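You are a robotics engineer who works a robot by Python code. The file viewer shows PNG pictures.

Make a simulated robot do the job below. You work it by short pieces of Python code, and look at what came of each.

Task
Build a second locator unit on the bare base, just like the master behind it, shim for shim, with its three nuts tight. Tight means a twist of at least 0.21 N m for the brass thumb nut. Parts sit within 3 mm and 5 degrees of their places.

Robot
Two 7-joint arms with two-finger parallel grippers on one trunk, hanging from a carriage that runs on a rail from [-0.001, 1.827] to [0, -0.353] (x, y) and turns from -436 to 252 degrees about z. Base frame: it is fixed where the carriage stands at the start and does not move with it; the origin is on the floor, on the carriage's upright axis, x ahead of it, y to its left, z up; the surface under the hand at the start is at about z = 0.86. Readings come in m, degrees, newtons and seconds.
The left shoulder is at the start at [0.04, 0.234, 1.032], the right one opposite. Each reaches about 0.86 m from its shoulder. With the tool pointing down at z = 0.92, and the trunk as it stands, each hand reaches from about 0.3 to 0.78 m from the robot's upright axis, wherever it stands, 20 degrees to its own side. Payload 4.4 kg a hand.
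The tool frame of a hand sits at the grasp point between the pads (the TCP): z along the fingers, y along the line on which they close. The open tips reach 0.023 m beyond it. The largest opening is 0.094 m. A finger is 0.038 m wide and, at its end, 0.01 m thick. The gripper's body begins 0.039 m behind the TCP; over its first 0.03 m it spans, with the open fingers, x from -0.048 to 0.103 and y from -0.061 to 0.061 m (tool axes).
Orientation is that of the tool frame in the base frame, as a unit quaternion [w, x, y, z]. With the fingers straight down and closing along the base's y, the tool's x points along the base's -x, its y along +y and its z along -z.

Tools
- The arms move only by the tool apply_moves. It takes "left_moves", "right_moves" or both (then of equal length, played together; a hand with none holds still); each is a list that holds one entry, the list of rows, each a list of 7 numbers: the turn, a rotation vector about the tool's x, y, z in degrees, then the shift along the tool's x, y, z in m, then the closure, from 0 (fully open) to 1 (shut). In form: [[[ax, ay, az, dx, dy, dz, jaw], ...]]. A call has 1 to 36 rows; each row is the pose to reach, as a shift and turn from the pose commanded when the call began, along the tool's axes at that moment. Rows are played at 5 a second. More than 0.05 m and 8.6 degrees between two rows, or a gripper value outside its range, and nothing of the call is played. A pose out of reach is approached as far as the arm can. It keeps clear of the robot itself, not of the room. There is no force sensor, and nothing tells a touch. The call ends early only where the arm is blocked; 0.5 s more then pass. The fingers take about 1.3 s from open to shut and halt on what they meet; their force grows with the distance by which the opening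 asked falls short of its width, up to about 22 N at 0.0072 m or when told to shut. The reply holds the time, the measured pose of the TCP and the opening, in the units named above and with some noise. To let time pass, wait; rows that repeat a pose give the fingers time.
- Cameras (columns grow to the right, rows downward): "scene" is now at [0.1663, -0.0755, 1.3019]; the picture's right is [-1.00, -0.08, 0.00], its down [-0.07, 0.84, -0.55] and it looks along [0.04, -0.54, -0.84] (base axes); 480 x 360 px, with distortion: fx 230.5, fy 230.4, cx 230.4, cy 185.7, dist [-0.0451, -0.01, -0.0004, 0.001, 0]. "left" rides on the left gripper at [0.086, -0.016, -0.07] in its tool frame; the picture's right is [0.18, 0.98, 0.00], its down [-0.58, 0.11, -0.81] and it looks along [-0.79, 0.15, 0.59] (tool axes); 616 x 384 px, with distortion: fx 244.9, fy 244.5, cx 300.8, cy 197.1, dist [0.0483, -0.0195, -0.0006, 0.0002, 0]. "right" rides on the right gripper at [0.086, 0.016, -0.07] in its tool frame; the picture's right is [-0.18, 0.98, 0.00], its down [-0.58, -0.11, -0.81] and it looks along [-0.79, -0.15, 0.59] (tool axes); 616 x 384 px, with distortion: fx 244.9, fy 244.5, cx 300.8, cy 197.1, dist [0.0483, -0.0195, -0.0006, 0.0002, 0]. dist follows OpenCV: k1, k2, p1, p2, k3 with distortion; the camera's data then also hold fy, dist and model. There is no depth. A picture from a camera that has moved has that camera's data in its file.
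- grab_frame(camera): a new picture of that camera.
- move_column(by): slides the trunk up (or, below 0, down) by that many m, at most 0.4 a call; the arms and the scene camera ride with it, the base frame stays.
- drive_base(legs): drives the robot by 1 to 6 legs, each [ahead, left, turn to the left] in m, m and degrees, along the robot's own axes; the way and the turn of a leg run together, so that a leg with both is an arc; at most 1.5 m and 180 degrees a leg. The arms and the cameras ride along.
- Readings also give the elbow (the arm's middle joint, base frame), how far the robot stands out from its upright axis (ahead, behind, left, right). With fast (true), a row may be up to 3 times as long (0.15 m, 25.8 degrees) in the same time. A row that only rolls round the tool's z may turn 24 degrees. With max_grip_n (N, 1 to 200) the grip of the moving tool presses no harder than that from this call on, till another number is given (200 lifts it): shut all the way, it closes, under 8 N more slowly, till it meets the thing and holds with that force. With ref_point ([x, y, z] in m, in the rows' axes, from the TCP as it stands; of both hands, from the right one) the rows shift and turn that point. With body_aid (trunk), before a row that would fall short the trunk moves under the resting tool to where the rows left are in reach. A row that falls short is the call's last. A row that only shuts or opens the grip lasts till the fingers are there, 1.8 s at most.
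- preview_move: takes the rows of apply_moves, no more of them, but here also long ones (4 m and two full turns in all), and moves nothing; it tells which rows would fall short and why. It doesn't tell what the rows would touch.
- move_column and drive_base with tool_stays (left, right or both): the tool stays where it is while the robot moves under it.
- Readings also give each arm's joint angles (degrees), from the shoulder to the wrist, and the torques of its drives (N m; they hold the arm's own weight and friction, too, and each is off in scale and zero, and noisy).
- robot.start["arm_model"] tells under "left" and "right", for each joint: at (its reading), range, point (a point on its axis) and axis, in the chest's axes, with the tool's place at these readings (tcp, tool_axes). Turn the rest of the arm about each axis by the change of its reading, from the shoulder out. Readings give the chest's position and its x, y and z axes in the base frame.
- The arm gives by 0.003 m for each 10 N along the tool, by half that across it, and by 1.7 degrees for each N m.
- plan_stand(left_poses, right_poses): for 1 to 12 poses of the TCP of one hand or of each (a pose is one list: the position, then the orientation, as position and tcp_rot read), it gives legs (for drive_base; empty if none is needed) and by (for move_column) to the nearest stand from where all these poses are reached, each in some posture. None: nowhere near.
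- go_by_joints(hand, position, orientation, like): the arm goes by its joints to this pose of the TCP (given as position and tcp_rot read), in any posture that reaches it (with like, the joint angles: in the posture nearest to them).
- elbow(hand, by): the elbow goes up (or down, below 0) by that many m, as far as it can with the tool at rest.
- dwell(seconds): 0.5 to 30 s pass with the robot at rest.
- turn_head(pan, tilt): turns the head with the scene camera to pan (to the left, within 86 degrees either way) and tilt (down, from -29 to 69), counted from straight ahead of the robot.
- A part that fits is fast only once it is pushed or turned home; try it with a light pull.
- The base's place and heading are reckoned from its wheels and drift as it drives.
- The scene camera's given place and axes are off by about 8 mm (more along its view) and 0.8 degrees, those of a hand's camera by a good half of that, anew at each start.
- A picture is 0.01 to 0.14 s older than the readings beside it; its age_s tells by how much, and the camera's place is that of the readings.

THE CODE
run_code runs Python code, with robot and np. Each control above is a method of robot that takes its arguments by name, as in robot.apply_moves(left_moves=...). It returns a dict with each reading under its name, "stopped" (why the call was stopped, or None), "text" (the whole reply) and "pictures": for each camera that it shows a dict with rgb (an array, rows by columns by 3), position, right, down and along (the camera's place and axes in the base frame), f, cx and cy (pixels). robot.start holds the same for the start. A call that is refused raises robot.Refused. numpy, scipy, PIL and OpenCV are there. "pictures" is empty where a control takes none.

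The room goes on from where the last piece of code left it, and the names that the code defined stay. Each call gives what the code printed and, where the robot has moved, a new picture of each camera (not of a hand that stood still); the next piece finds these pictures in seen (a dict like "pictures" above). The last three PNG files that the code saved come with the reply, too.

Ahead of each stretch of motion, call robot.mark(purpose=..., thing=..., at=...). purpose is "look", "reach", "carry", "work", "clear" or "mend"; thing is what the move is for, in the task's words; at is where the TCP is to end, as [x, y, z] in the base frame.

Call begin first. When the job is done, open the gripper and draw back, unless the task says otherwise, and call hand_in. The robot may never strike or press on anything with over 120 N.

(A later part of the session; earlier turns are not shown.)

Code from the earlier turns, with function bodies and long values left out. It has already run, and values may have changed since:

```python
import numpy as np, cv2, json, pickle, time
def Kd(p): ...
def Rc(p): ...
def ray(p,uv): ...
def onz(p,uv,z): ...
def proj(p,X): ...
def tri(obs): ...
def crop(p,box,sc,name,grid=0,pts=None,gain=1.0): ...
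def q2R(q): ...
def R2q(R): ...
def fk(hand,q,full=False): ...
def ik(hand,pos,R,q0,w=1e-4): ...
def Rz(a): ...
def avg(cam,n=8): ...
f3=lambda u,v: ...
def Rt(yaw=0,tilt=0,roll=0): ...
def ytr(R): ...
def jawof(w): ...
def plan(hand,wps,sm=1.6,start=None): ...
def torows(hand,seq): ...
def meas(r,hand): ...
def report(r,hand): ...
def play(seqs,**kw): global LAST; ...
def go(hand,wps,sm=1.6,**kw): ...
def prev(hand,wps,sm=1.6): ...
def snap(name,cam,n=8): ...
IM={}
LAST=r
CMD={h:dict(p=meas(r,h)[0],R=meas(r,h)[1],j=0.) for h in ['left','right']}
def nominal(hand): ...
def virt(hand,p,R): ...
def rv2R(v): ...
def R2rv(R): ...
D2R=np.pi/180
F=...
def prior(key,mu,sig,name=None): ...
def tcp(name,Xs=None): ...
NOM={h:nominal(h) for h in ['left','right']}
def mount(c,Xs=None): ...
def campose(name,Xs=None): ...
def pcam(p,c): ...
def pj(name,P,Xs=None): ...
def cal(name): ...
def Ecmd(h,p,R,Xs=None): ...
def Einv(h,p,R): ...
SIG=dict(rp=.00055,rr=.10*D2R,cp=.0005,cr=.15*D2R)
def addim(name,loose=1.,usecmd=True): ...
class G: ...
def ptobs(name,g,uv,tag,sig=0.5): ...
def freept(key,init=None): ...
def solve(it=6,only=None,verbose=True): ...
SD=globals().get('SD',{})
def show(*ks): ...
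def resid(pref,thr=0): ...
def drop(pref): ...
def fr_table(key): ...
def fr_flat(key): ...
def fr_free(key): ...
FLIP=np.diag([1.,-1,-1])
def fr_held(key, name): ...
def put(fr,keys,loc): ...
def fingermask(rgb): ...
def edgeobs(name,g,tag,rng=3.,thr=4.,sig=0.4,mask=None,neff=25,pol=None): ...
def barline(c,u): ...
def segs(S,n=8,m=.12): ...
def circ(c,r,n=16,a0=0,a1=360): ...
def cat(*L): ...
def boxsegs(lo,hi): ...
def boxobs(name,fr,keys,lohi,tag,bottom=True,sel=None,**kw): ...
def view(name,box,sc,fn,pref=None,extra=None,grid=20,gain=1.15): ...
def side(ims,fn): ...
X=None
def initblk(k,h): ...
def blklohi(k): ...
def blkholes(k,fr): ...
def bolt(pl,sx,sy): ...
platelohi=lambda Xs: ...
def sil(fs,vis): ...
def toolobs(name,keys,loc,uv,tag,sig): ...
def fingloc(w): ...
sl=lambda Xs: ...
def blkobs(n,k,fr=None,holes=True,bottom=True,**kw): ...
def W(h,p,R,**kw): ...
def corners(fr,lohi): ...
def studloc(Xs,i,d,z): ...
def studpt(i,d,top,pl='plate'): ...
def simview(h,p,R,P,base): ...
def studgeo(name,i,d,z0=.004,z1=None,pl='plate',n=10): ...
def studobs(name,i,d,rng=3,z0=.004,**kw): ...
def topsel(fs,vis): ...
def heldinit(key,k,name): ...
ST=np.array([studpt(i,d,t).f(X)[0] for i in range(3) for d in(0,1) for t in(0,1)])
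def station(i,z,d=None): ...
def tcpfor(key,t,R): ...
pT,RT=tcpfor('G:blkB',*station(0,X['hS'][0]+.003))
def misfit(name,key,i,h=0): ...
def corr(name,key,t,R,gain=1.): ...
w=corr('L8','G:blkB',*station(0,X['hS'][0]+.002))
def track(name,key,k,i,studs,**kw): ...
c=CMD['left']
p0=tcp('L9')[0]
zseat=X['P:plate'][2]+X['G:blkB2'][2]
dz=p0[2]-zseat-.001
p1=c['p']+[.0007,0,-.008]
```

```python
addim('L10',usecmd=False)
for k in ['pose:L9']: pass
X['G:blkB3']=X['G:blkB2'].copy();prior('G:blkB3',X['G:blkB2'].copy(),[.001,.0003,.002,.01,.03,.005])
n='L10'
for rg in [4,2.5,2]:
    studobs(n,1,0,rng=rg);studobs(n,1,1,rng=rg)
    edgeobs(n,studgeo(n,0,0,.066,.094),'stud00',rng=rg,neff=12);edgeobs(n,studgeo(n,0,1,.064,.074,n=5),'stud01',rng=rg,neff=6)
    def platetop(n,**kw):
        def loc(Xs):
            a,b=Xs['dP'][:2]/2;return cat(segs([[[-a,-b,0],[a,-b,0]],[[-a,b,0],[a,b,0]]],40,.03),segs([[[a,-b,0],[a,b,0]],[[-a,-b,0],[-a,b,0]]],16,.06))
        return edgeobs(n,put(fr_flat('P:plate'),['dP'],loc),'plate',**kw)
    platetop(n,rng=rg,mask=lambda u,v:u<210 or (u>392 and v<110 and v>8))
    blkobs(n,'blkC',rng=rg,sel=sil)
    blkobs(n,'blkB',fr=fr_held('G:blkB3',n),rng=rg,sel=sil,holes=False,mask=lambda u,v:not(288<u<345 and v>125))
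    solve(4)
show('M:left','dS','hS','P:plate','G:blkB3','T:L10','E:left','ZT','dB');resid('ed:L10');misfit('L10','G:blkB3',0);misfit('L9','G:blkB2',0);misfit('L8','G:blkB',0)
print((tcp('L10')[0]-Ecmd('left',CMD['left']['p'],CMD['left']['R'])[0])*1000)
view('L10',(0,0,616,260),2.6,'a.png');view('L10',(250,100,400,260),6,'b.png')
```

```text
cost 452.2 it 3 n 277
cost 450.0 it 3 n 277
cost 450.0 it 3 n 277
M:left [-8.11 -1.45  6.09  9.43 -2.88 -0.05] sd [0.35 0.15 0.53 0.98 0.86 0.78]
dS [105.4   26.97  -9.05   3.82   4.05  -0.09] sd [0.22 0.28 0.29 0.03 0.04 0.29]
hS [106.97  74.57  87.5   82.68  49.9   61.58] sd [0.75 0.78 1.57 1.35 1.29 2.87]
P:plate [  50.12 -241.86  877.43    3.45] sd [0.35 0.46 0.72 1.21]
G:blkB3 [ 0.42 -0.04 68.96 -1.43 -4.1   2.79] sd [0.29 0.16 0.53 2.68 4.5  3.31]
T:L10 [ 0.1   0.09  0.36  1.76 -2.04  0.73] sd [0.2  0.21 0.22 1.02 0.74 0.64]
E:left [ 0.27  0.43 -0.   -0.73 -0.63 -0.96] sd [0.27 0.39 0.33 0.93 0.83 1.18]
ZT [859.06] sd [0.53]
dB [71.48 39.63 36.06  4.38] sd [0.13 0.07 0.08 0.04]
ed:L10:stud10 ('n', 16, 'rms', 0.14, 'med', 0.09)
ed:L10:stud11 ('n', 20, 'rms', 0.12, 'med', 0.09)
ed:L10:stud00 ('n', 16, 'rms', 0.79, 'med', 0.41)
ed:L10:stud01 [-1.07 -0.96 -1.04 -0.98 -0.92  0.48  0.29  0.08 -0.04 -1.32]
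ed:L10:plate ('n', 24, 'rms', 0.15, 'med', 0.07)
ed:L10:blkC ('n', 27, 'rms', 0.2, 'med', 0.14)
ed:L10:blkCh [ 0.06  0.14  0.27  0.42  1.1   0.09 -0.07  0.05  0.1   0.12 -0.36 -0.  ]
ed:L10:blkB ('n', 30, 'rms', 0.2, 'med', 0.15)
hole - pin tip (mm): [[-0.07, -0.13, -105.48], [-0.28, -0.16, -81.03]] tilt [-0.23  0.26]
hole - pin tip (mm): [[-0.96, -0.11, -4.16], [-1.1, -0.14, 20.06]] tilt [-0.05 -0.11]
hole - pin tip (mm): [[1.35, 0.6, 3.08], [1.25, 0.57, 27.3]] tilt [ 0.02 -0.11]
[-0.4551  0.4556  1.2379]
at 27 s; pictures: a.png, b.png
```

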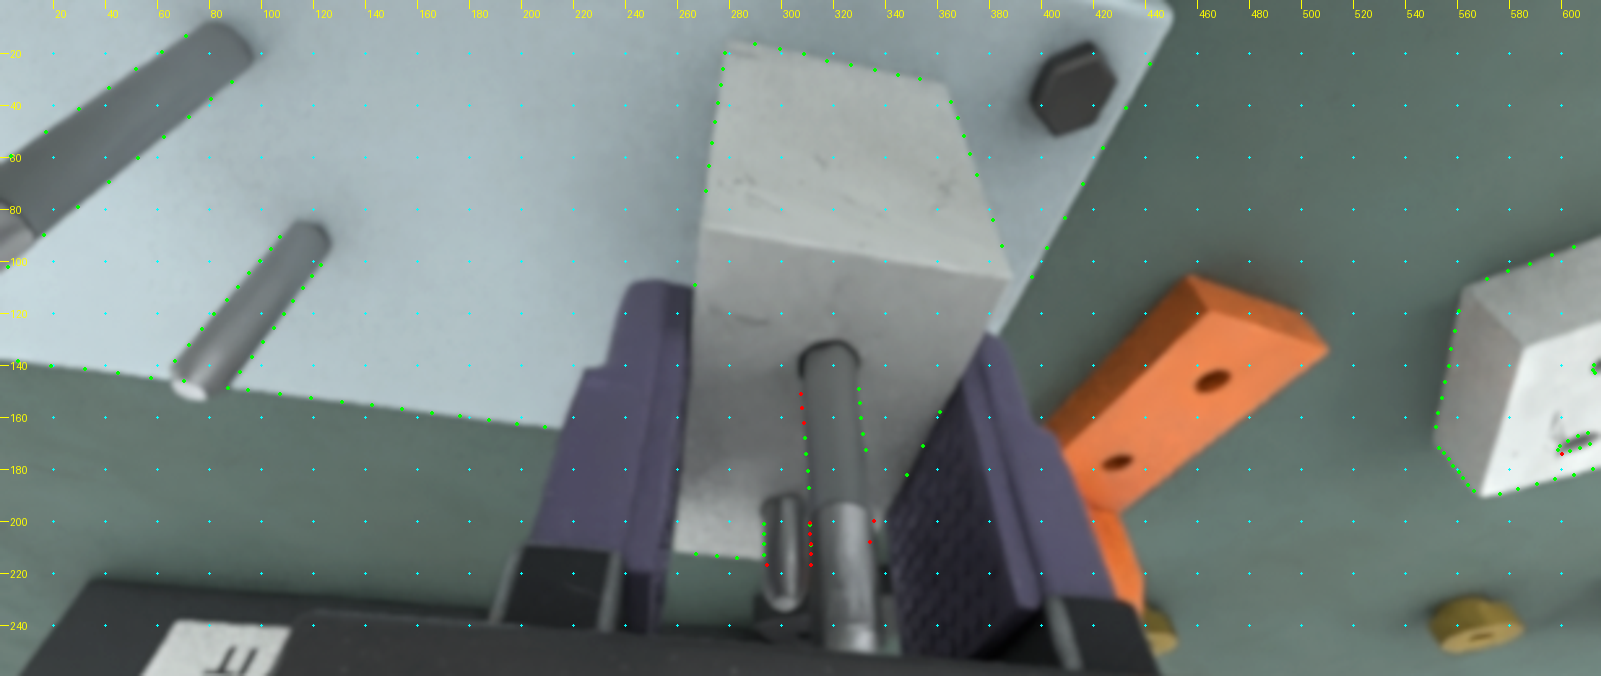

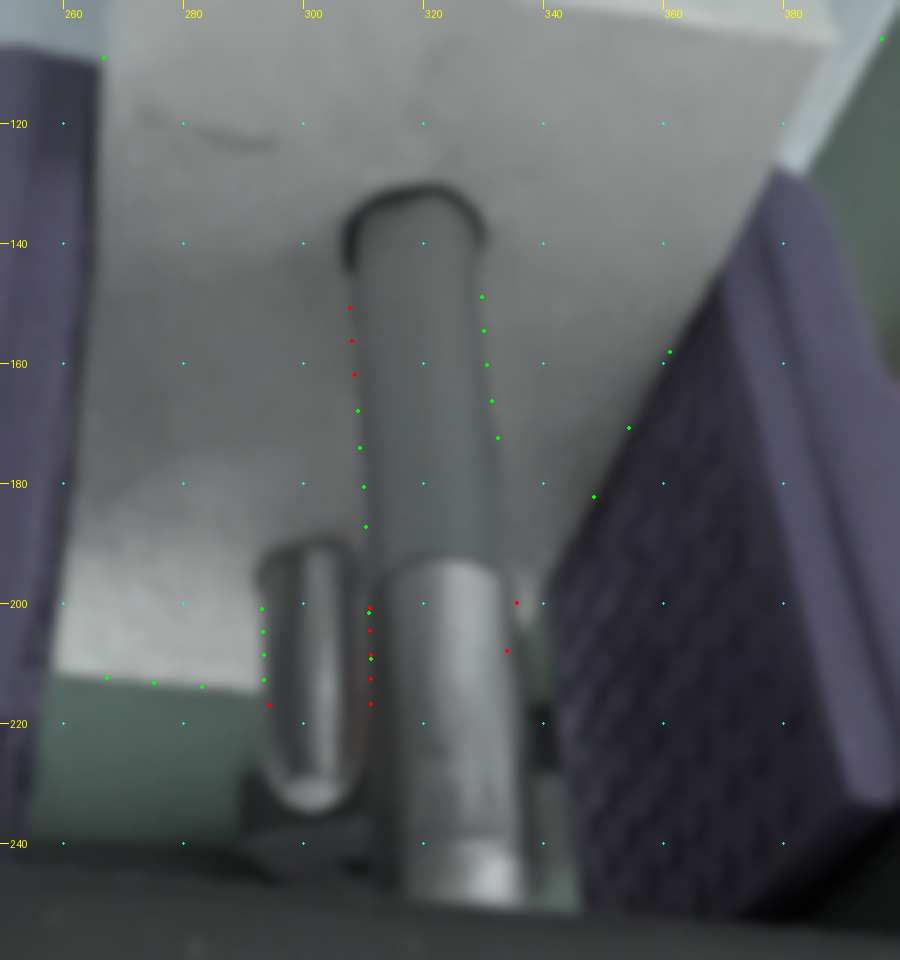

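```python
drop('ed:L10:stud01')
def jawrow(h,w=None,j=None,**kw):
    c=CMD[h];return play({h:[(c['p'],c['R'],j if j is not None else jawof(w))]},**kw)
def release(h,w,wps,sm=1.6):
    c=CMD[h];s0=dict(p=c['p'],R=c['R'],j=jawof(w))
    return play({h:[(c['p'],c['R'],s0['j'])]+plan(h,wps,sm,start=s0)})
def lag(n):
    h=IM[n]['cam'];a,b=Ecmd(h,IM[n]['cmd']['p'],IM[n]['cmd']['R']);t,R=tcp(n);return np.round((t-a)*1000,2),np.round(np.degrees(R2rv(R@b.T)),2)
for n in ['L3','L4','L5','L7','L8','L9','L10']: print(n,lag(n))
c=CMD['left']
robot.mark(purpose="clear",thing="tall spacer block",at=(c['p']+[0,0,.07]).tolist())
b=X['P:blkC'];yC=(np.degrees(b[2])-90+90)%180-90;RC=Rt(yC);g=np.array([b[0],b[1],X['ZT'][0]+X['h:blkC'][0]+.012]);print(g,yC)
r=release('left',.06,[dict(p=c['p']+[0,0,.07],v=.03)])
robot.mark(purpose="reach",thing="short spacer block",at=g.tolist())
r=go('left',[dict(p=[.24,-.23,1.025],R=Rt(yC*.4)),W('left',g+[0,0,.05],RC,w=.062),W('left',g,RC,v=.02)])
p=snap('L11','left',12); addim('L11')
for rg in [4,2]:
    blkobs('L11','blkC',rng=rg,sel=sil); blkobs('L11','blkA',rng=rg,sel=sil); solve(4,only=['T:L11'])
print(lag('L11'));resid('ed:L11')
t,R=tcp('L11');print(R.T@(fr_table('P:blkC').f(X)[0]-t))
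```

```text
L3 (array([-0.26, -0.26,  0.1 ]), array([ 0.09, -0.11,  0.05]))
L4 (array([0.23, 0.07, 0.13]), array([-0.02,  0.1 ,  0.31]))
L5 (array([ 0.01, -0.21, -0.14]), array([ 0.02,  0.01, -0.28]))
L7 (array([-0.6 ,  0.28,  0.02]), array([-0.1 , -0.02, -0.3 ]))
L8 (array([ 0.68,  0.23, -0.12]), array([ 0.04, -0.  , -0.14]))
L9 (array([-0.5 ,  0.  ,  0.22]), array([ 0.12, -0.15, -0.27]))
L10 (array([-0.46,  0.46,  1.24]), array([-0.05, -0.04, -0.29]))
[ 0.3742 -0.2371  0.8954] 43.989272097243344
left t 29.3 stop None p [ 0.1555 -0.2335  1.0163] err mm [ 0.3  0.3 -0.4] ytr [ 0.49 -0.    0.  ] rerr [ 0.07 -0.07 -0.13] w 0.0598
  q [105.3, 46.0, -102.6, 133.8, 96.6, -81.7, 87.8] tau [15.34, -2.12, 7.05, -1.68, -0.04, 0.0, -0.06] chest [-0.0006, 0.1339, 1.1538]
NOTE ["left joints allow a turn about the tool's z of: [260.0, -80.0]"]
left t 32.5 stop None p [ 0.3747 -0.238   0.8952] err mm [ 0.9 -0.9 -0. ] ytr [43.84  0.02 -0.26] rerr [-0.25 -0.07  0.2 ] w 0.0758
  q [90.2, 79.0, -110.3, 126.5, 77.8, -74.2, 94.2] tau [10.48, 0.41, 7.32, 0.4, -0.07, 0.02, -0.09] chest [-0.0004, 0.1359, 1.1632]
NOTE ["left joints allow a turn about the tool's z of: [260.0, -70.0]"]
cost 23.4 it 2 n 6
cost 23.4 it 1 n 6
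(array([ 0.43, -0.28, -0.96]), array([ 0.16, -0.15, -0.13]))
ed:L11:blkC ('n', 48, 'rms', 0.2, 'med', 0.15)
ed:L11:blkCh ('n', 23, 'rms', 0.36, 'med', 0.2)
[ 0.0005 -0.0003  0.0354]
at 33 s; pictures: scene, left
```

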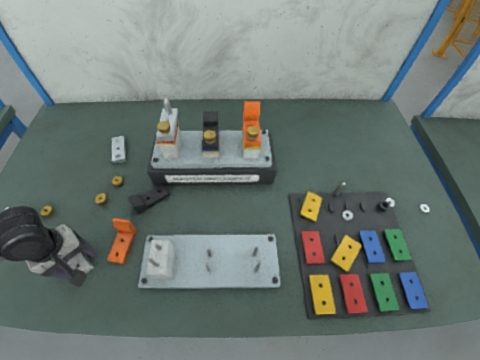

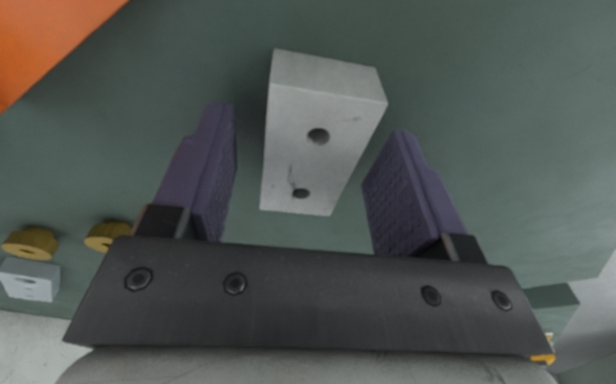

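```python
_plan0=plan
def plan(hand,wps,sm=1.6,start=None):
    s=_plan0(hand,wps,sm,start);j0=(start or CMD[hand])['j'];tg=[j0]+[w['j'] if 'j' in w else jawof(w['w']) for w in wps if 'j' in w or 'w' in w]
    out=[];k=0
    for p,R,j in s:
        if k+1<len(tg) and (j-tg[k])*np.sign(tg[k+1]-tg[k])>1e-6 and (k==0 or abs(out[-1][2]-tg[k])<1e-9): k+=1
        out.append((p,R,tg[k]))
    out[-1]=(out[-1][0],out[-1][1],tg[-1]);return out
r=jawrow('left',j=1.)
heldinit('G:blkC','blkC','L11');show('G:blkC')
pT,RT=tcpfor('G:blkC',*station(1,X['hS'][1]+.003));c=CMD['left']
robot.mark(purpose="carry",thing="short spacer block",at=(pT-[0,0,X['hS'][1]+.003]).tolist())
r=go('left',[dict(p=c['p']+[0,0,.05],v=.03),dict(p=[.27,-.225,1.035],R=Rt(25)),dict(p=[.11,-.232,1.04],R=Rt(3)),W('left',pT+[0,0,.025],RT,v=.03),W('left',pT,RT,v=.012)])
def blkfr(i): 
    fr=fr_flat('P:plate')
    def f(Xs):
        t,R=fr.f(Xs);return t+R@np.array([Xs['dS'][5]+(1-i)*Xs['dS'][0],(Xs['dS'][1]+Xs['dS'][2])/2,0]),R@Rz(90)
    return G(['P:plate','dS'],f)
p=snap('L12','left',16); addim('L12');n='L12'
for rg in [3,2]:
    studobs(n,2,0,rng=rg);studobs(n,2,1,rng=rg)
    edgeobs(n,studgeo(n,1,0,.004,.05,n=20),'stud10',rng=rg,neff=10,mask=lambda u,v:v<48)
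    edgeobs(n,studgeo(n,0,0,.066,.1),'stud00',rng=rg,neff=12);edgeobs(n,studgeo(n,0,1,.064,.076,n=5),'stud01',rng=rg,neff=6)
    platetop(n,rng=rg,mask=lambda u,v:u<205)
    blkobs(n,'blkC',fr=fr_held('G:blkC',n),rng=rg,sel=sil)
    solve(4)
show('G:blkC','dS','P:plate');resid('ed:L12');misfit(n,'G:blkC',1);print(lag(n))
view(n,(0,0,616,260),2.6,'a.png')
```

```text
left t 33.8 stop None p [ 0.3749 -0.2388  0.8961] err mm [ 1.1 -1.7  0.9] ytr [43.84 -0.04 -0.11] rerr [-0.1  -0.01  0.2 ] w 0.0399
  q [90.2, 79.1, -110.2, 126.5, 77.8, -74.3, 94.1] tau [10.22, -0.48, 7.27, 0.28, -0.07, 0.02, -0.05] chest [-0.0004, 0.1359, 1.1632]
NOTE ["left joints allow a turn about the tool's z of: [260.0, -70.0]"]
G:blkC [ 0.49  0.   35.37  0.   -0.17  0.  ] sd [ 0.  0.  0.  0. -0.  0.]
left t 37.2 stop None p [ 0.0486 -0.2334  0.9909] err mm [-1.1  0.4  0.5] ytr [ 0.16 -0.08 -0.08] rerr [-0.12  0.03  0.09] w 0.0399
  q [96.8, 27.4, -98.8, 126.3, 91.7, -81.9, 99.6] tau [19.64, -0.31, 9.25, -1.04, -0.08, 0.05, -0.05] chest [-0.0002, 0.1347, 1.1621]
NOTE ["left joints allow a turn about the tool's z of: [270.0, -70.0]"]
cost 493.0 it 3 n 295
cost 489.5 it 3 n 295
G:blkC [ 0.56 -0.01 35.91  1.65 -0.31 -0.76] sd [0.25 0.11 0.49 2.72 3.42 1.95]
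dS [105.09  27.03  -8.93   3.81   4.03  -0.08] sd [0.17 0.26 0.27 0.02 0.03 0.14]
P:plate [  50.6  -241.84  877.57    2.25] sd [0.25 0.36 0.66 1.01]
ed:L12:stud20 ('n', 15, 'rms', 0.25, 'med', 0.13)
ed:L12:stud21 ('n', 19, 'rms', 0.24, 'med', 0.12)
ed:L12:stud10 ('n', 21, 'rms', 0.13, 'med', 0.12)
ed:L12:stud00 ('n', 20, 'rms', 0.14, 'med', 0.12)
ed:L12:stud01 [-0.26 -0.09  0.01  0.02  0.11  0.58  0.33  0.1   0.08 -0.31]
ed:L12:plate ('n', 17, 'rms', 0.18, 'med', 0.05)
ed:L12:blkC ('n', 19, 'rms', 0.21, 'med', 0.09)
ed:L12:blkCh ('n', 24, 'rms', 0.28, 'med', 0.11)
hole - pin tip (mm): [[-1.38, -0.21, 2.32], [-1.35, -0.25, 26.92]] tilt [ 0.09 -0.11]
(array([-0.79, -0.15,  0.17]), array([ 0.09,  0.01, -0.05]))
at 37 s; pictures: scene, left, a.png
```

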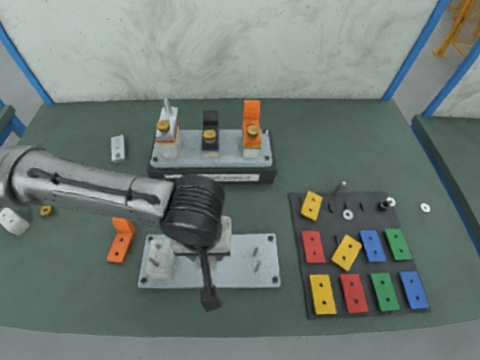

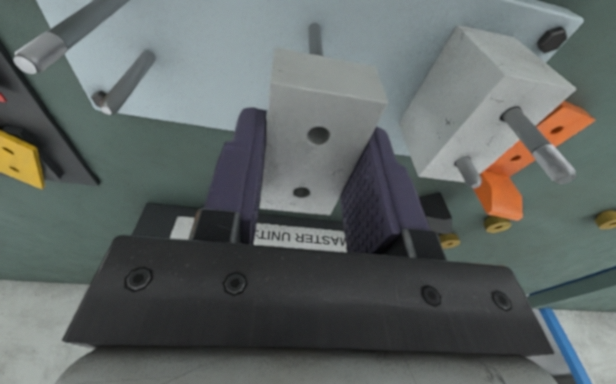

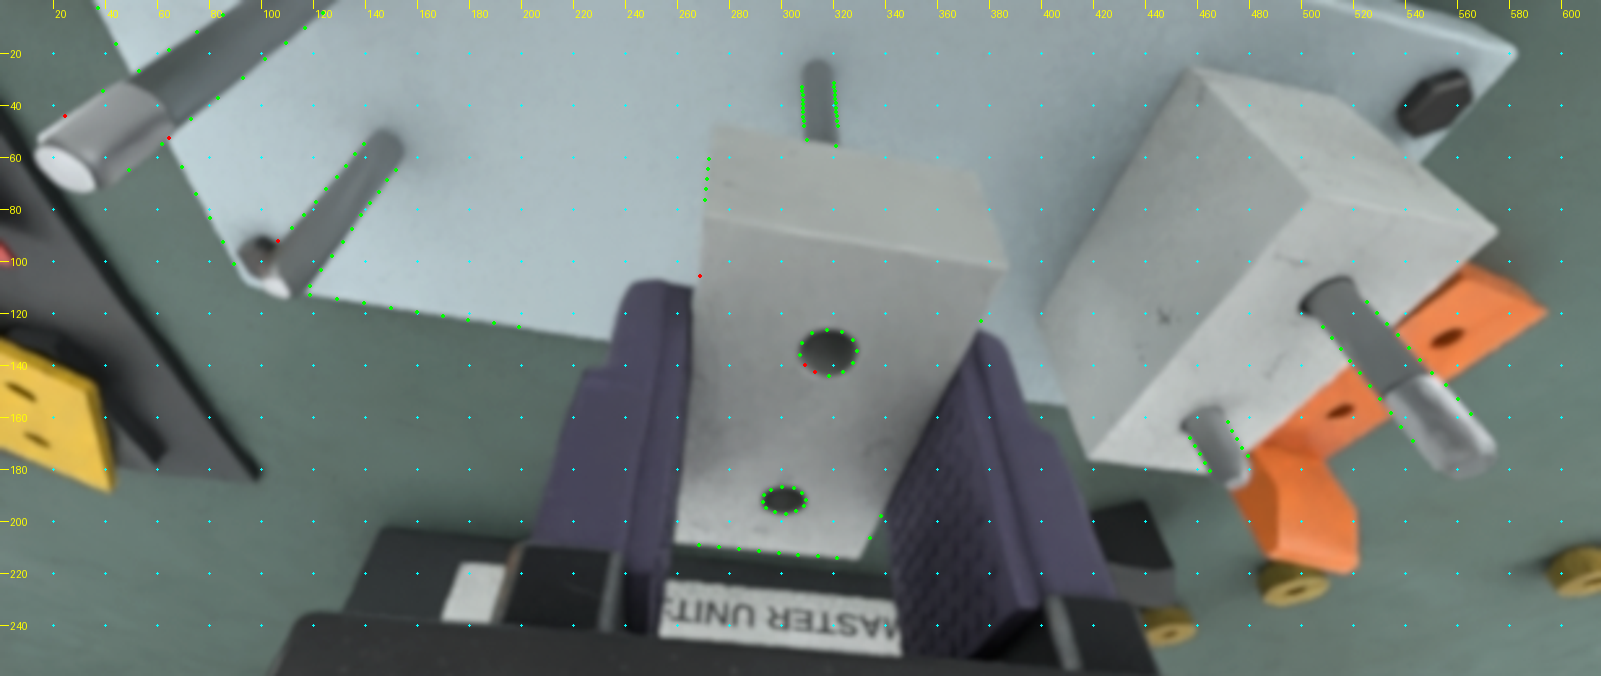

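```python
def zerr(h):
    r=LAST;t=meas(r,h)[0];p=r['pictures'][h];mt,mR=NOM[h];t2=p['position']-Rc(p)@mR.T@mt
    return ((t+t2)/2-Ecmd(h,CMD[h]['p'],CMD[h]['R'])[0])
w=corr('L12','G:blkC',*station(1,X['hS'][1]+.0015));w['p'][0]-=.0002;print((w['p']-CMD['left']['p'])*1000)
r=go('left',[dict(w,v=.002),dict(p=w['p']-[0,0,.007],v=.003)],sm=.6)
e=zerr('left');print(e*1000)
if e[2]<.0018:
    c=CMD['left'];dz=X['hS'][1]-.0055-.0003
    r=go('left',[dict(p=c['p']-[0,0,.022],v=.008),dict(p=c['p']-[0,0,dz-.008],v=.016),dict(p=c['p']-[0,0,dz],v=.005)],sm=1.);print(zerr('left')*1000)
p=snap('L13','left',16)
```

```text
[ 1.1082  0.2991 -0.7797]
left t 38.4 stop None p [ 0.0512 -0.2326  0.9835] err mm [0.4 0.9 0.9] ytr [ 0.16 -0.08 -0.08] rerr [-0.02  0.14  0.04] w 0.0399
  q [96.7, 27.5, -100.1, 126.6, 90.8, -80.9, 99.7] tau [19.27, 0.16, 9.16, -1.38, -0.06, 0.06, -0.11] chest [0.0003, 0.1357, 1.1616]
NOTE ["left joints allow a turn about the tool's z of: [270.0, -70.0]"]
Traceback (most recent call last):
  File "code30", line 7, in <module>
    e=zerr('left');print(e*1000)
  File "code30", line 3, in zerr
    r=LAST;t=meas(r,h)[0];p=r['pictures'][h];mt,mR=NOM[h];t2=p['position']-Rc(p)@mR.T@mt
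                            ~~~~~~~~~~~~~^^^
KeyError: 'left'
at 38 s; pictures: scene, left
```

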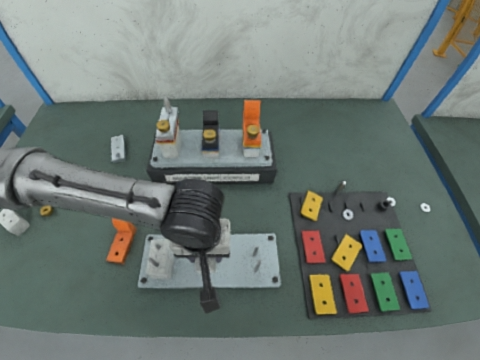

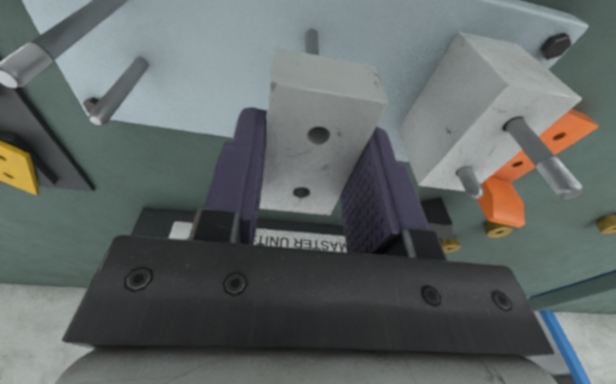

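```python
def zerr(h):
    r=LAST;t=meas(r,h)[0];p=robot.grab_frame(camera=h)['pictures'][h];mt,mR=NOM[h];t2=p['position']-Rc(p)@mR.T@mt
    return ((t+t2)/2-Ecmd(h,CMD[h]['p'],CMD[h]['R'])[0])
e=zerr('left');print(e*1000)
p=snap('L13','left',16);n='L13';addim(n,usecmd=False)
X['G:blkC2']=X['G:blkC'].copy();prior('G:blkC2',X['G:blkC'].copy(),[.001,.0003,.002,.01,.03,.005])
for rg in [3,2]:
    studobs(n,2,0,rng=rg);studobs(n,2,1,rng=rg)
    edgeobs(n,studgeo(n,1,0,.004,.05,n=20),'stud10',rng=rg,neff=10,mask=lambda u,v:v<48)
    edgeobs(n,studgeo(n,0,0,.066,.1),'stud00',rng=rg,neff=12)
    platetop(n,rng=rg,mask=lambda u,v:u<205)
    blkobs(n,'blkC',fr=fr_held('G:blkC2',n),rng=rg,sel=sil)
    solve(4,only=['T:'+n,'G:blkC2'])
show('G:blkC2');misfit(n,'G:blkC2',1);print(lag(n))
if e[2]<.0018 and abs(X['G:blkC2'][2]-X['G:blkC'][2])<.001:
    c=CMD['left'];dz=tcp(n)[0][2]-X['P:plate'][2]-X['G:blkC2'][2]-.0002
    r=go('left',[dict(p=c['p']-[0,0,.022],v=.008),dict(p=c['p']-[0,0,dz-.008],v=.016),dict(p=c['p']-[0,0,dz],v=.005)],sm=1.);print(zerr('left')*1000)
    p=snap('L14','left',16)
```

```text
[0.2036 0.8808 0.6544]
cost 35.6 it 3 n 12
cost 28.3 it 3 n 12
G:blkC2 [ 0.14 -0.08 36.3   8.84 -4.66 -0.01] sd [0.19 0.15 0.18 5.58 3.46 2.67]
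hole - pin tip (mm): [[0.25, 0.37, -5.88], [0.28, 0.32, 18.87]] tilt [0.41 0.13]
(array([-0.26,  0.54,  0.21]), array([0.21, 0.01, 0.03]))
left t 40.2 stop None p [ 0.0496 -0.2341  0.917 ] err mm [-1.2 -0.6  3.1] ytr [ 0.16 -0.08 -0.08] rerr [-0.02  0.14  0.04] w 0.0399
  q [89.8, 26.6, -105.1, 124.8, 81.1, -77.8, 100.4] tau [17.69, 0.45, 7.46, -0.03, -0.06, -0.17, 0.02] chest [0.0001, 0.1354, 1.1618]
NOTE ["left joints allow a turn about the tool's z of: [270.0, -70.0]"]
[-0.3868 -0.124   2.0814]
at 40 s; pictures: scene, left
```

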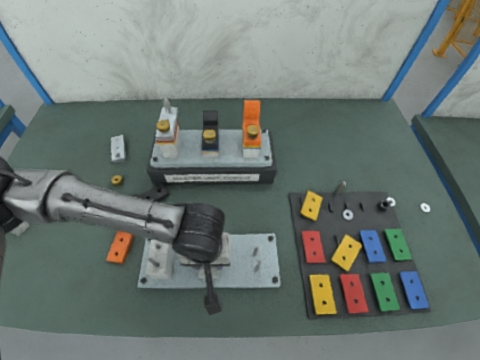

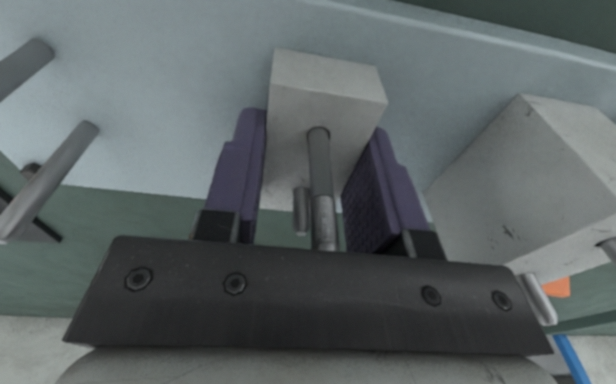

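```python
n='L14';addim(n,usecmd=False)
X['G:blkC3']=X['G:blkC'].copy();prior('G:blkC3',X['G:blkC'].copy(),[.001,.0003,.002,.01,.03,.005])
for rg in [4,2.5,2]:
    studobs(n,2,0,rng=rg);studobs(n,2,1,rng=rg)
    edgeobs(n,studgeo(n,1,0,.030,.06),'stud10',rng=rg,neff=8)
    platetop(n,rng=rg,mask=lambda u,v:u<200 and v>150)
    blkobs(n,'blkC',fr=fr_held('G:blkC3',n),rng=rg,sel=sil,holes=False,mask=lambda u,v:not(288<u<345 and v>125))
    blkobs(n,'blkB',fr=blkfr(0),rng=rg,sel=sil,holes=False);F['ed:L14:blkB']['wt']*=.2
    solve(4)
show('G:blkC3','P:plate','dS','M:left');resid('ed:L14');misfit(n,'G:blkC3',1);print(lag(n),X['hS'])
view(n,(0,0,616,260),2.6,'a.png')
```

```text
cost 580.5 it 3 n 319
cost 563.8 it 3 n 319
cost 556.7 it 3 n 319
G:blkC3 [ 0.46 -0.   36.03  3.94  0.93 -2.  ] sd [0.25 0.16 0.49 5.11 7.48 3.5 ]
P:plate [  50.73 -241.56  878.38    2.14] sd [0.21 0.33 0.58 0.88]
dS [105.04  26.79  -9.18   3.81   4.02  -0.1 ] sd [0.14 0.23 0.24 0.02 0.02 0.12]
M:left [-8.33 -1.33  6.18  9.57 -3.44  0.38] sd [0.23 0.11 0.45 0.74 0.72 0.62]
ed:L14:stud20 [0.24 0.24 0.19 0.02]
ed:L14:stud21 ('n', 17, 'rms', 0.23, 'med', 0.06)
ed:L14:stud10 ('n', 15, 'rms', 0.69, 'med', 0.34)
ed:L14:plate ('n', 13, 'rms', 0.15, 'med', 0.12)
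ed:L14:blkC ('n', 28, 'rms', 0.13, 'med', 0.09)
ed:L14:blkB ('n', 18, 'rms', 0.73, 'med', 0.49)
hole - pin tip (mm): [[-0.06, 0.15, -72.98], [0.08, 0.12, -48.39]] tilt [ 0.16 -0.11]
(array([-0.55,  0.08,  1.64]), array([0.13, 0.04, 0.1 ])) [0.1064 0.0742 0.0868 0.0821 0.0495 0.0612]
at 40 s; pictures: a.png
```

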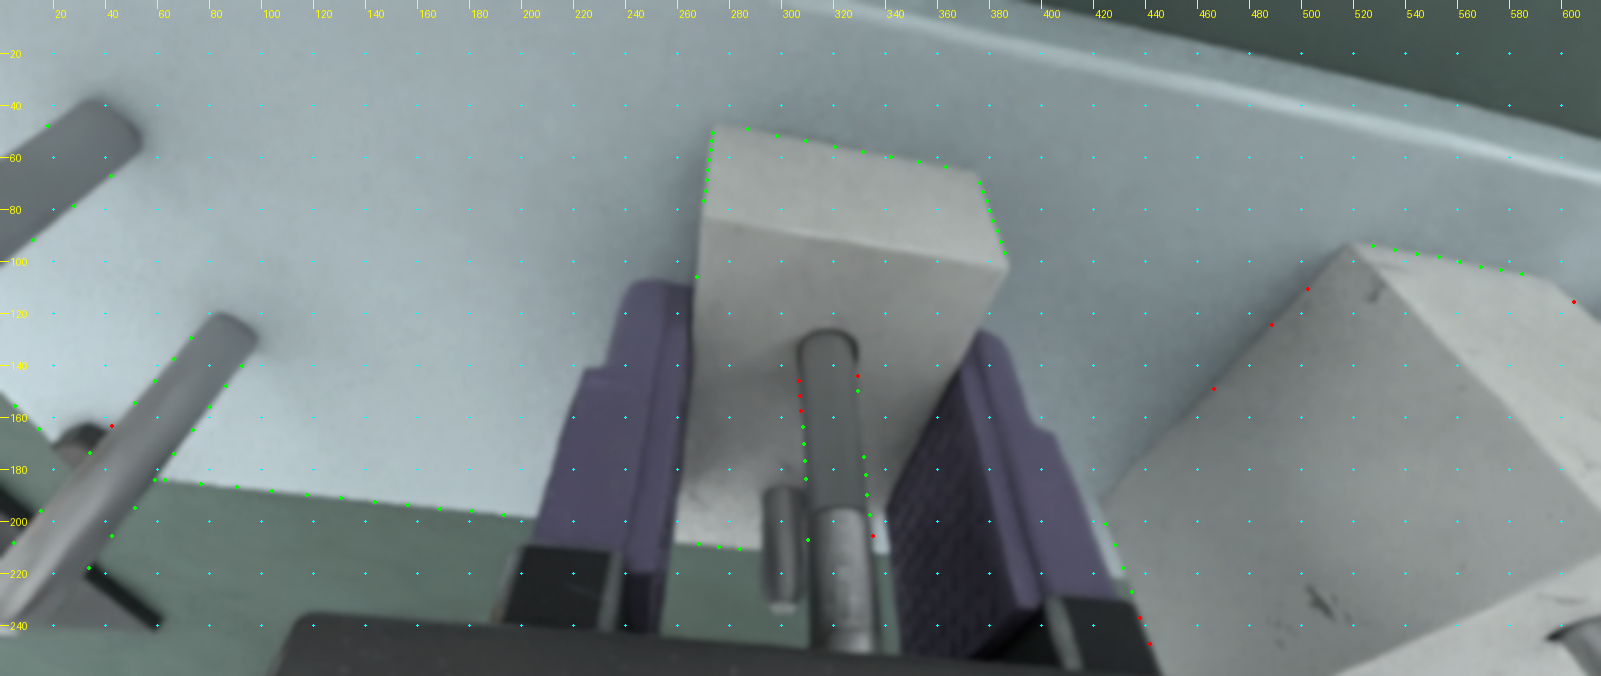

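```python
drop('ed:L14:blkB')
c=CMD['left']
b=X['P:blkA'];yA=(np.degrees(b[2]))%180-90;RA=Rt(yA);g=np.array([b[0],b[1],X['ZT'][0]+X['h:blkA'][0]+.0125]);print(g,yA,SD['P:blkA'])
robot.mark(purpose="clear",thing="short spacer block",at=(c['p']+[0,0,.08]).tolist())
r=release('left',.062,[dict(p=c['p']+[0,0,.075],v=.03)])
robot.mark(purpose="reach",thing="medium spacer block",at=g.tolist())
r=go('left',[dict(p=[.10,-.235,1.03],R=Rt(5)),dict(p=[.25,-.25,1.03],R=Rt(20),v=.045),W('left',g+[0,0,.045],RA,v=.045),W('left',g,RA,v=.02)])
p=snap('L15','left',12); addim('L15')
for rg in [4,2]:
    blkobs('L15','blkA',rng=rg,sel=sil); solve(4)
print(lag('L15'));resid('ed:L15');show('h:blkA')
t,R=tcp('L15');print(R.T@(fr_table('P:blkA').f(X)[0]-t))
```

```text
[ 0.5902 -0.3355  0.911 ] 59.46489755104713 [0.0006 0.0004 0.0028]
left t 42.3 stop None p [ 0.0503 -0.2337  0.9894] err mm [-0.5 -0.2  0.5] ytr [ 0.16 -0.08 -0.08] rerr [-0.02  0.14  0.04] w 0.062
  q [96.1, 27.6, -99.2, 126.5, 90.6, -81.7, 99.7] tau [18.17, -0.76, 7.82, -0.93, 0.0, -0.04, -0.05] chest [-0.0003, 0.1359, 1.1667]
NOTE ["left joints allow a turn about the tool's z of: [270.0, -70.0]"]
left t 46.2 stop None p [ 0.5898 -0.3353  0.9098] err mm [-0.2 -0.1 -0.8] ytr [59.37 -0.08  0.14] rerr [0.13 0.04 0.17] w 0.062
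  q [87.3, 78.6, -102.2, 83.8, 91.2, -75.1, 65.6] tau [12.49, 1.33, 8.19, -1.08, -0.08, 0.09, -0.04] chest [0.001, 0.1352, 1.1685]
NOTE ["left joints allow a turn about the tool's z of: [230.0, -100.0]"]
cost 569.0 it 3 n 325
cost 568.9 it 2 n 325
(array([-0.35, -0.01, -0.16]), array([-0.02,  0.08,  0.01]))
ed:L15:blkA ('n', 48, 'rms', 0.27, 'med', 0.14)
ed:L15:blkAh ('n', 24, 'rms', 0.3, 'med', 0.15)
h:blkA [39.06] sd [0.18]
[-0.0008  0.0004  0.0513]
at 46 s; pictures: scene, left
```

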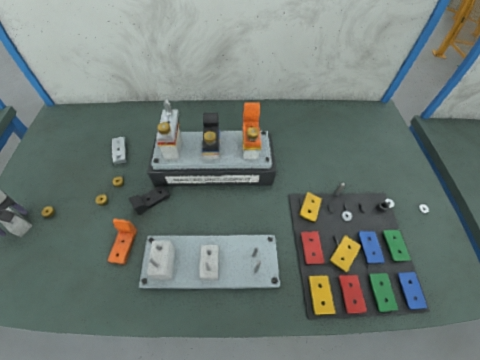

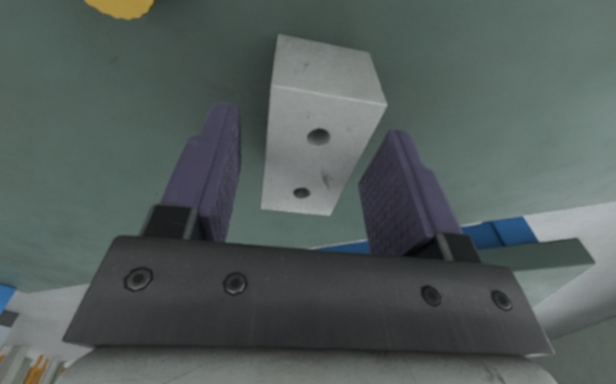

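```python
r=jawrow('left',j=1.)
heldinit('G:blkA','blkA','L15');show('G:blkA')
pT,RT=tcpfor('G:blkA',*station(2,X['hS'][2]+.0035));c=CMD['left']
robot.mark(purpose="carry",thing="medium spacer block",at=(pT-[0,0,X['hS'][2]+.0035]).tolist())
r=go('left',[dict(p=c['p']+[0,0,.05],v=.03),dict(p=[.28,-.25,1.056],R=Rt(22),v=.045),dict(p=[.02,-.232,1.056],R=Rt(2),v=.045),W('left',pT+[0,0,.025],RT,v=.03),W('left',pT,RT,v=.012)])
p=snap('L16','left',16); addim('L16');n='L16'
for rg in [3,2]:
    edgeobs(n,studgeo(n,2,0,.004,.05,n=20),'stud20',rng=rg,neff=10,mask=lambda u,v:v<34)
    edgeobs(n,studgeo(n,1,0,.028,.068),'stud10',rng=rg,neff=12);edgeobs(n,studgeo(n,1,1,.028,.044,n=5),'stud11',rng=rg,neff=6)
    platetop(n,rng=rg,mask=lambda u,v:u<255 and v<100)
    blkobs(n,'blkA',fr=fr_held('G:blkA',n),rng=rg,sel=sil)
    solve(4)
show('G:blkA','dS','P:plate');resid('ed:L16');misfit(n,'G:blkA',2);print(lag(n))
view(n,(0,0,616,260),2.6,'a.png')
```

```text
left t 47.6 stop None p [ 0.59   -0.3351  0.9095] err mm [ 0.   0.1 -1.1] ytr [59.37 -0.08  0.14] rerr [0.13 0.04 0.17] w 0.0399
  q [87.2, 78.6, -102.2, 83.8, 91.2, -75.0, 65.6] tau [12.54, 0.72, 8.42, -1.16, -0.02, 0.01, -0.06] chest [0.0011, 0.1353, 1.1685]
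NOTE ["left joints allow a turn about the tool's z of: [230.0, -100.0]"]
G:blkA [-0.77  0.   51.33  0.   -1.39  0.  ] sd [-0.  0.  0.  0. -0.  0.]
left t 52.4 stop None p [-0.0556 -0.232   1.02  ] err mm [-1.   0.7 -0.1] ytr [0.24 0.08 0.08] rerr [ 0.06 -0.17 -0.03] w 0.0399
  q [100.0, 10.7, -96.5, 114.2, 97.2, -81.8, 103.7] tau [21.08, 1.28, 11.02, -2.24, -0.02, 0.07, -0.1] chest [0.0005, 0.1361, 1.1624]
NOTE ["left joints allow a turn about the tool's z of: [270.0, -70.0]"]
cost 605.7 it 3 n 337
cost 604.8 it 3 n 337
G:blkA [-0.75 -0.02 50.83  1.53 -3.86  0.31] sd [0.28 0.12 0.5  2.36 4.3  2.04]
dS [104.91  27.01  -8.91   3.81   4.02  -0.01] sd [0.11 0.2  0.2  0.02 0.02 0.09]
P:plate [  50.72 -241.58  878.01    2.16] sd [0.18 0.3  0.54 0.78]
ed:L16:stud20 ('n', 27, 'rms', 0.32, 'med', 0.1)
ed:L16:stud10 ('n', 17, 'rms', 0.47, 'med', 0.1)
ed:L16:stud11 [-0.49  0.02  0.1   0.21 -0.19  1.36  0.3   0.25  0.3   0.26]
ed:L16:plate [-0.03 -0.01 -0.05  0.02  0.07 -0.14 -0.02 -0.12  0.07  0.13]
ed:L16:blkA ('n', 16, 'rms', 0.25, 'med', 0.13)
ed:L16:blkAh ('n', 24, 'rms', 0.27, 'med', 0.17)
hole - pin tip (mm): [[-0.59, -0.21, 3.34], [-0.53, -0.27, 29.02]] tilt [0.09 0.21]
(array([-0.26, -0.04, -0.44]), array([-0.05,  0.02,  0.09]))
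at 52 s; pictures: scene, left, a.png
```

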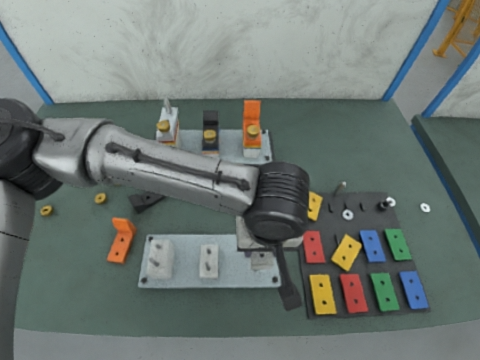

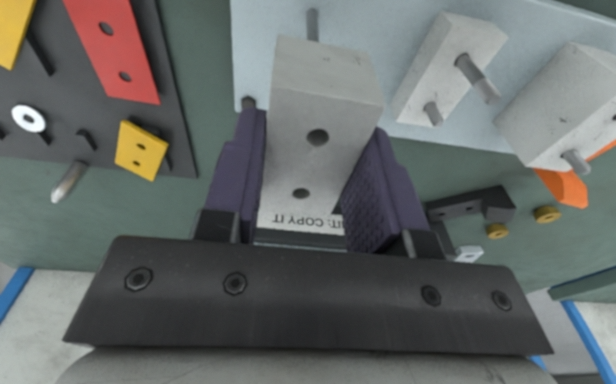

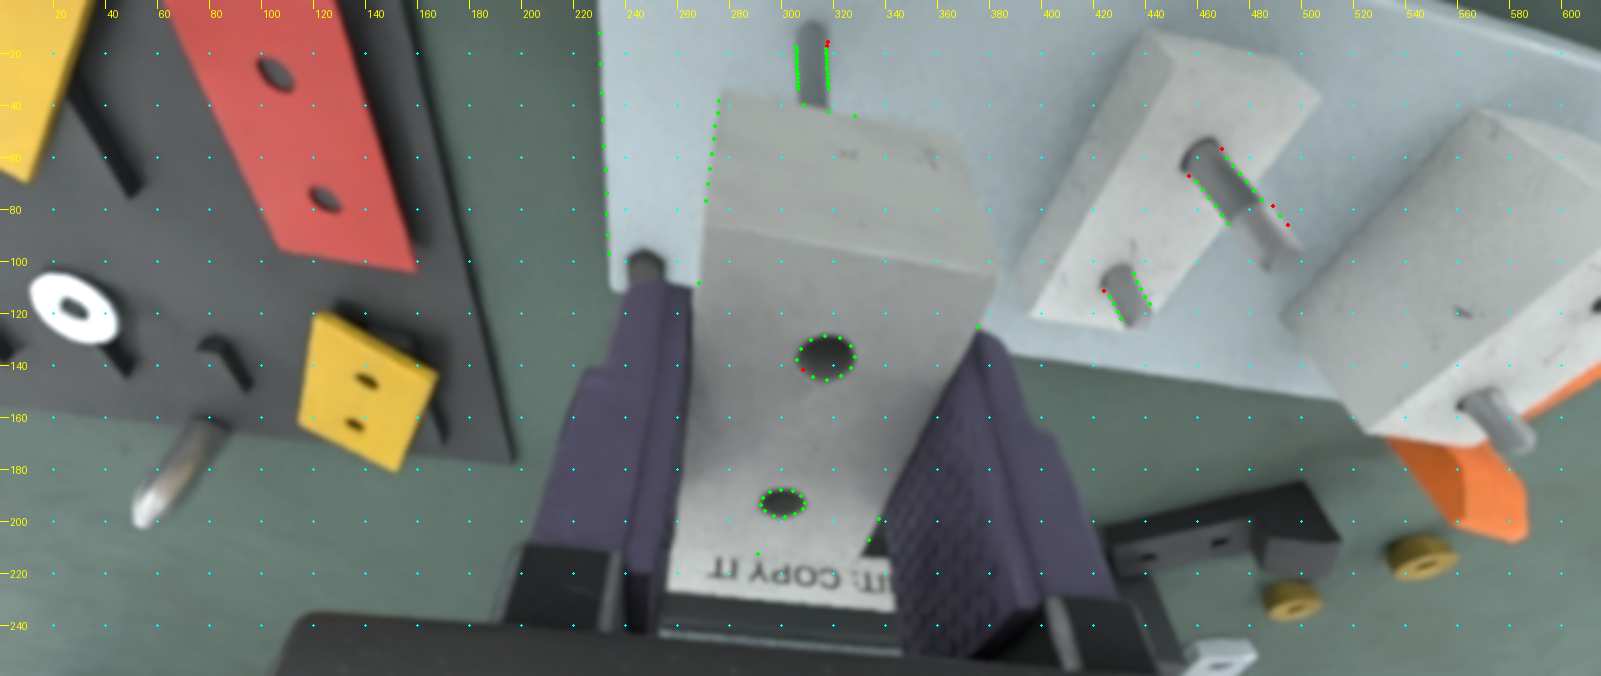

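```python
w=corr('L16','G:blkA',*station(2,X['hS'][2]+.002));print((w['p']-CMD['left']['p'])*1000)
w['p'][:2]=CMD['left']['p'][:2]+.8*(w['p'][:2]-CMD['left']['p'][:2]);w['R']=CMD['left']['R']
r=go('left',[dict(w,v=.002),dict(p=w['p']-[0,0,.008],v=.003)],sm=.6)
e=zerr('left');print(e*1000)
if e[2]<.0018:
    c=CMD['left'];dz=X['hS'][2]-.006-.0008
    r=go('left',[dict(p=c['p']-[0,0,.022],v=.008),dict(p=c['p']-[0,0,dz-.008],v=.016),dict(p=c['p']-[0,0,dz],v=.005)],sm=1.);print(zerr('left')*1000)
p=snap('L17','left',16)
```

```text
[ 0.4764  0.058  -1.401 ]
left t 53.5 stop None p [-0.0556 -0.233   1.0121] err mm [-1.3 -0.3  1.4] ytr [0.24 0.08 0.08] rerr [ 0.06 -0.17 -0.03] w 0.0399
  q [99.2, 10.7, -97.2, 114.3, 96.1, -81.4, 103.9] tau [21.65, 0.97, 11.01, -1.97, -0.05, 0.1, -0.05] chest [0.0005, 0.1362, 1.1624]
NOTE ["left joints allow a turn about the tool's z of: [270.0, -70.0]"]
[-0.9598 -0.6561  0.522 ]
left t 55.6 stop None p [-0.053  -0.2329  0.9306] err mm [ 1.3 -0.2  0.3] ytr [0.24 0.08 0.08] rerr [ 0.06 -0.17 -0.03] w 0.0399
  q [91.8, 9.6, -104.0, 113.1, 86.3, -76.6, 105.0] tau [22.31, 0.7, 11.14, -0.4, -0.2, 0.04, -0.03] chest [0.0004, 0.1362, 1.165]
NOTE ["left joints allow a turn about the tool's z of: [270.0, -70.0]"]
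[ 0.9586 -0.547   0.2057]
at 56 s; pictures: scene, left
```

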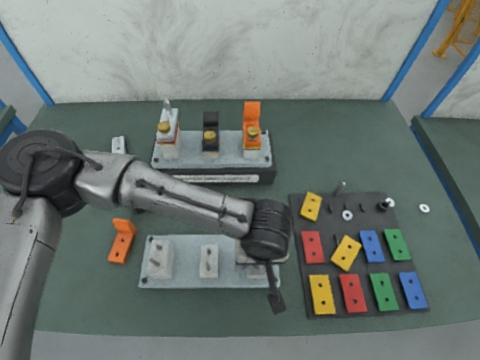

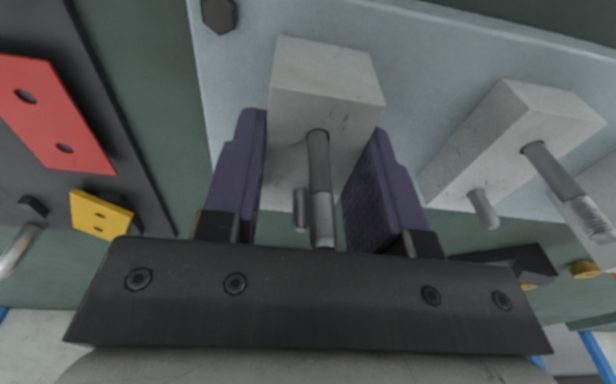

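```python
n='L17';addim(n,usecmd=False)
X['G:blkA3']=X['G:blkA'].copy();prior('G:blkA3',X['G:blkA'].copy(),[.001,.0003,.002,.01,.03,.005])
for rg in [4,2.5,2]:
    edgeobs(n,studgeo(n,1,0,.028,.068),'stud10',rng=rg,neff=12);edgeobs(n,studgeo(n,1,1,.028,.044,n=5),'stud11',rng=rg,neff=6)
    edgeobs(n,studgeo(n,2,0,.045,.08),'stud20',rng=rg,neff=6)
    platetop(n,rng=rg,mask=lambda u,v:u<215 or (v>195 and u>440))
    blkobs(n,'blkA',fr=fr_held('G:blkA3',n),rng=rg,sel=sil,holes=False,mask=lambda u,v:not(288<u<345 and v>125))
    solve(4,verbose=False)
show('G:blkA3','P:plate','dS','p:holder_big','p:holder_far');misfit(n,'G:blkA3',2)
c=CMD['left']
robot.mark(purpose="clear",thing="medium spacer block",at=(c['p']+[0,0,.08]).tolist())
r=release('left',.062,[dict(p=c['p']+[0,0,.075],v=.03)])
a,b=X['p:holder_big'],X['p:holder_far'];d=(b-a)[:2];yH=np.degrees(np.arctan2(d[1],d[0]))-90;print(yH)
pre=np.array([.358,-.585,.985]);RH=Rt(yH,-12)
wp=[dict(p=[.0,-.238,1.035],R=Rt(-3)),dict(p=[.20,-.29,1.04],R=Rt(-45),v=.045),dict(p=[.33,-.42,1.03],R=Rt(-105,-4),v=.045),W('left',pre,RH)]
prev('left',wp)
```

```text
G:blkA3 [-0.83  0.1  51.02 -4.   -0.49  0.49] sd [0.24 0.15 0.47 3.93 6.07 3.42]
P:plate [  50.89 -241.65  877.87    2.08] sd [0.17 0.29 0.52 0.74]
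dS [104.8   27.05  -8.85   3.81   4.02  -0.05] sd [0.1  0.19 0.19 0.01 0.02 0.09]
p:holder_big [ 352.02 -561.33  873.62] sd [1.08 1.36 1.84]
p:holder_far [ 370.72 -626.    873.98] sd [0.57 0.97 0.98]
hole - pin tip (mm): [[0.17, -0.4, -85.42], [0.25, -0.47, -59.92]] tilt [-0.15 -0.02]
left t 58.0 stop None p [-0.0535 -0.2319  1.0059] err mm [0.8 0.8 0.6] ytr [ 0.24 -0.    0.16] rerr [ 0.14 -0.09 -0.03] w 0.0619
  q [99.2, 10.7, -97.7, 114.5, 95.9, -80.8, 103.9] tau [18.38, 0.14, 8.06, -1.58, -0.06, 0.07, -0.06] chest [0.0011, 0.1358, 1.161]
NOTE ["left joints allow a turn about the tool's z of: [270.0, -70.0]"]
-163.8663830804464
24 rows every row is in reach
at 58 s; pictures: scene, left
```

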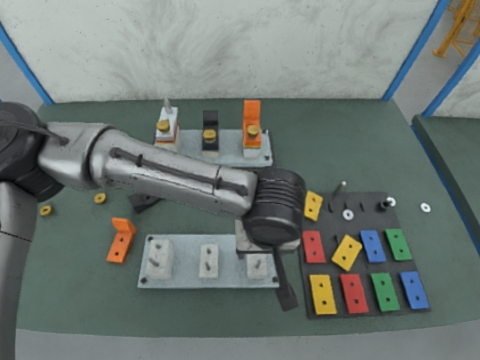

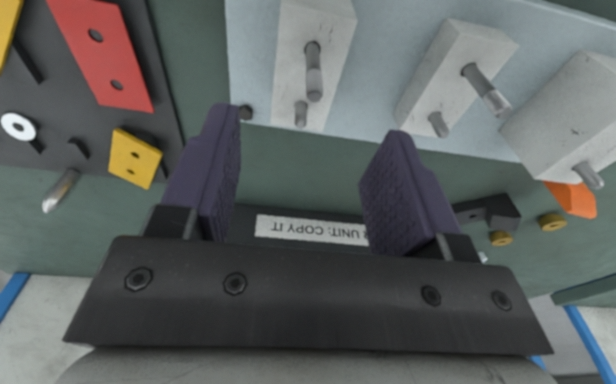

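```python
p=snap('L18','left',16)
robot.mark(purpose="reach",thing="grey pin holder",at=pre.tolist())
r=go('left',wp)
p=snap('L19','left',16);snap('S19','scene');snap('R19','right')
crop(IM['L18'],(0,0,210,230),5,'a.png',grid=10,gain=1.2)
```

```text
left t 63.2 stop None p [ 0.3568 -0.5848  0.9853] err mm [-1.4  0.2  0.5] ytr [-164.    -12.17    0.26] rerr [0.25 0.21 0.19] w 0.0619
  q [89.3, 35.8, -94.5, 53.3, 85.3, -75.9, -144.4] tau [24.85, 0.32, 6.72, -1.16, -0.26, 0.29, -0.04] chest [0.0001, 0.1358, 1.1721]
NOTE ["left joints allow a turn about the tool's z of: [20.0, -310.0]"]
at 63 s; pictures: scene, left, a.png
```

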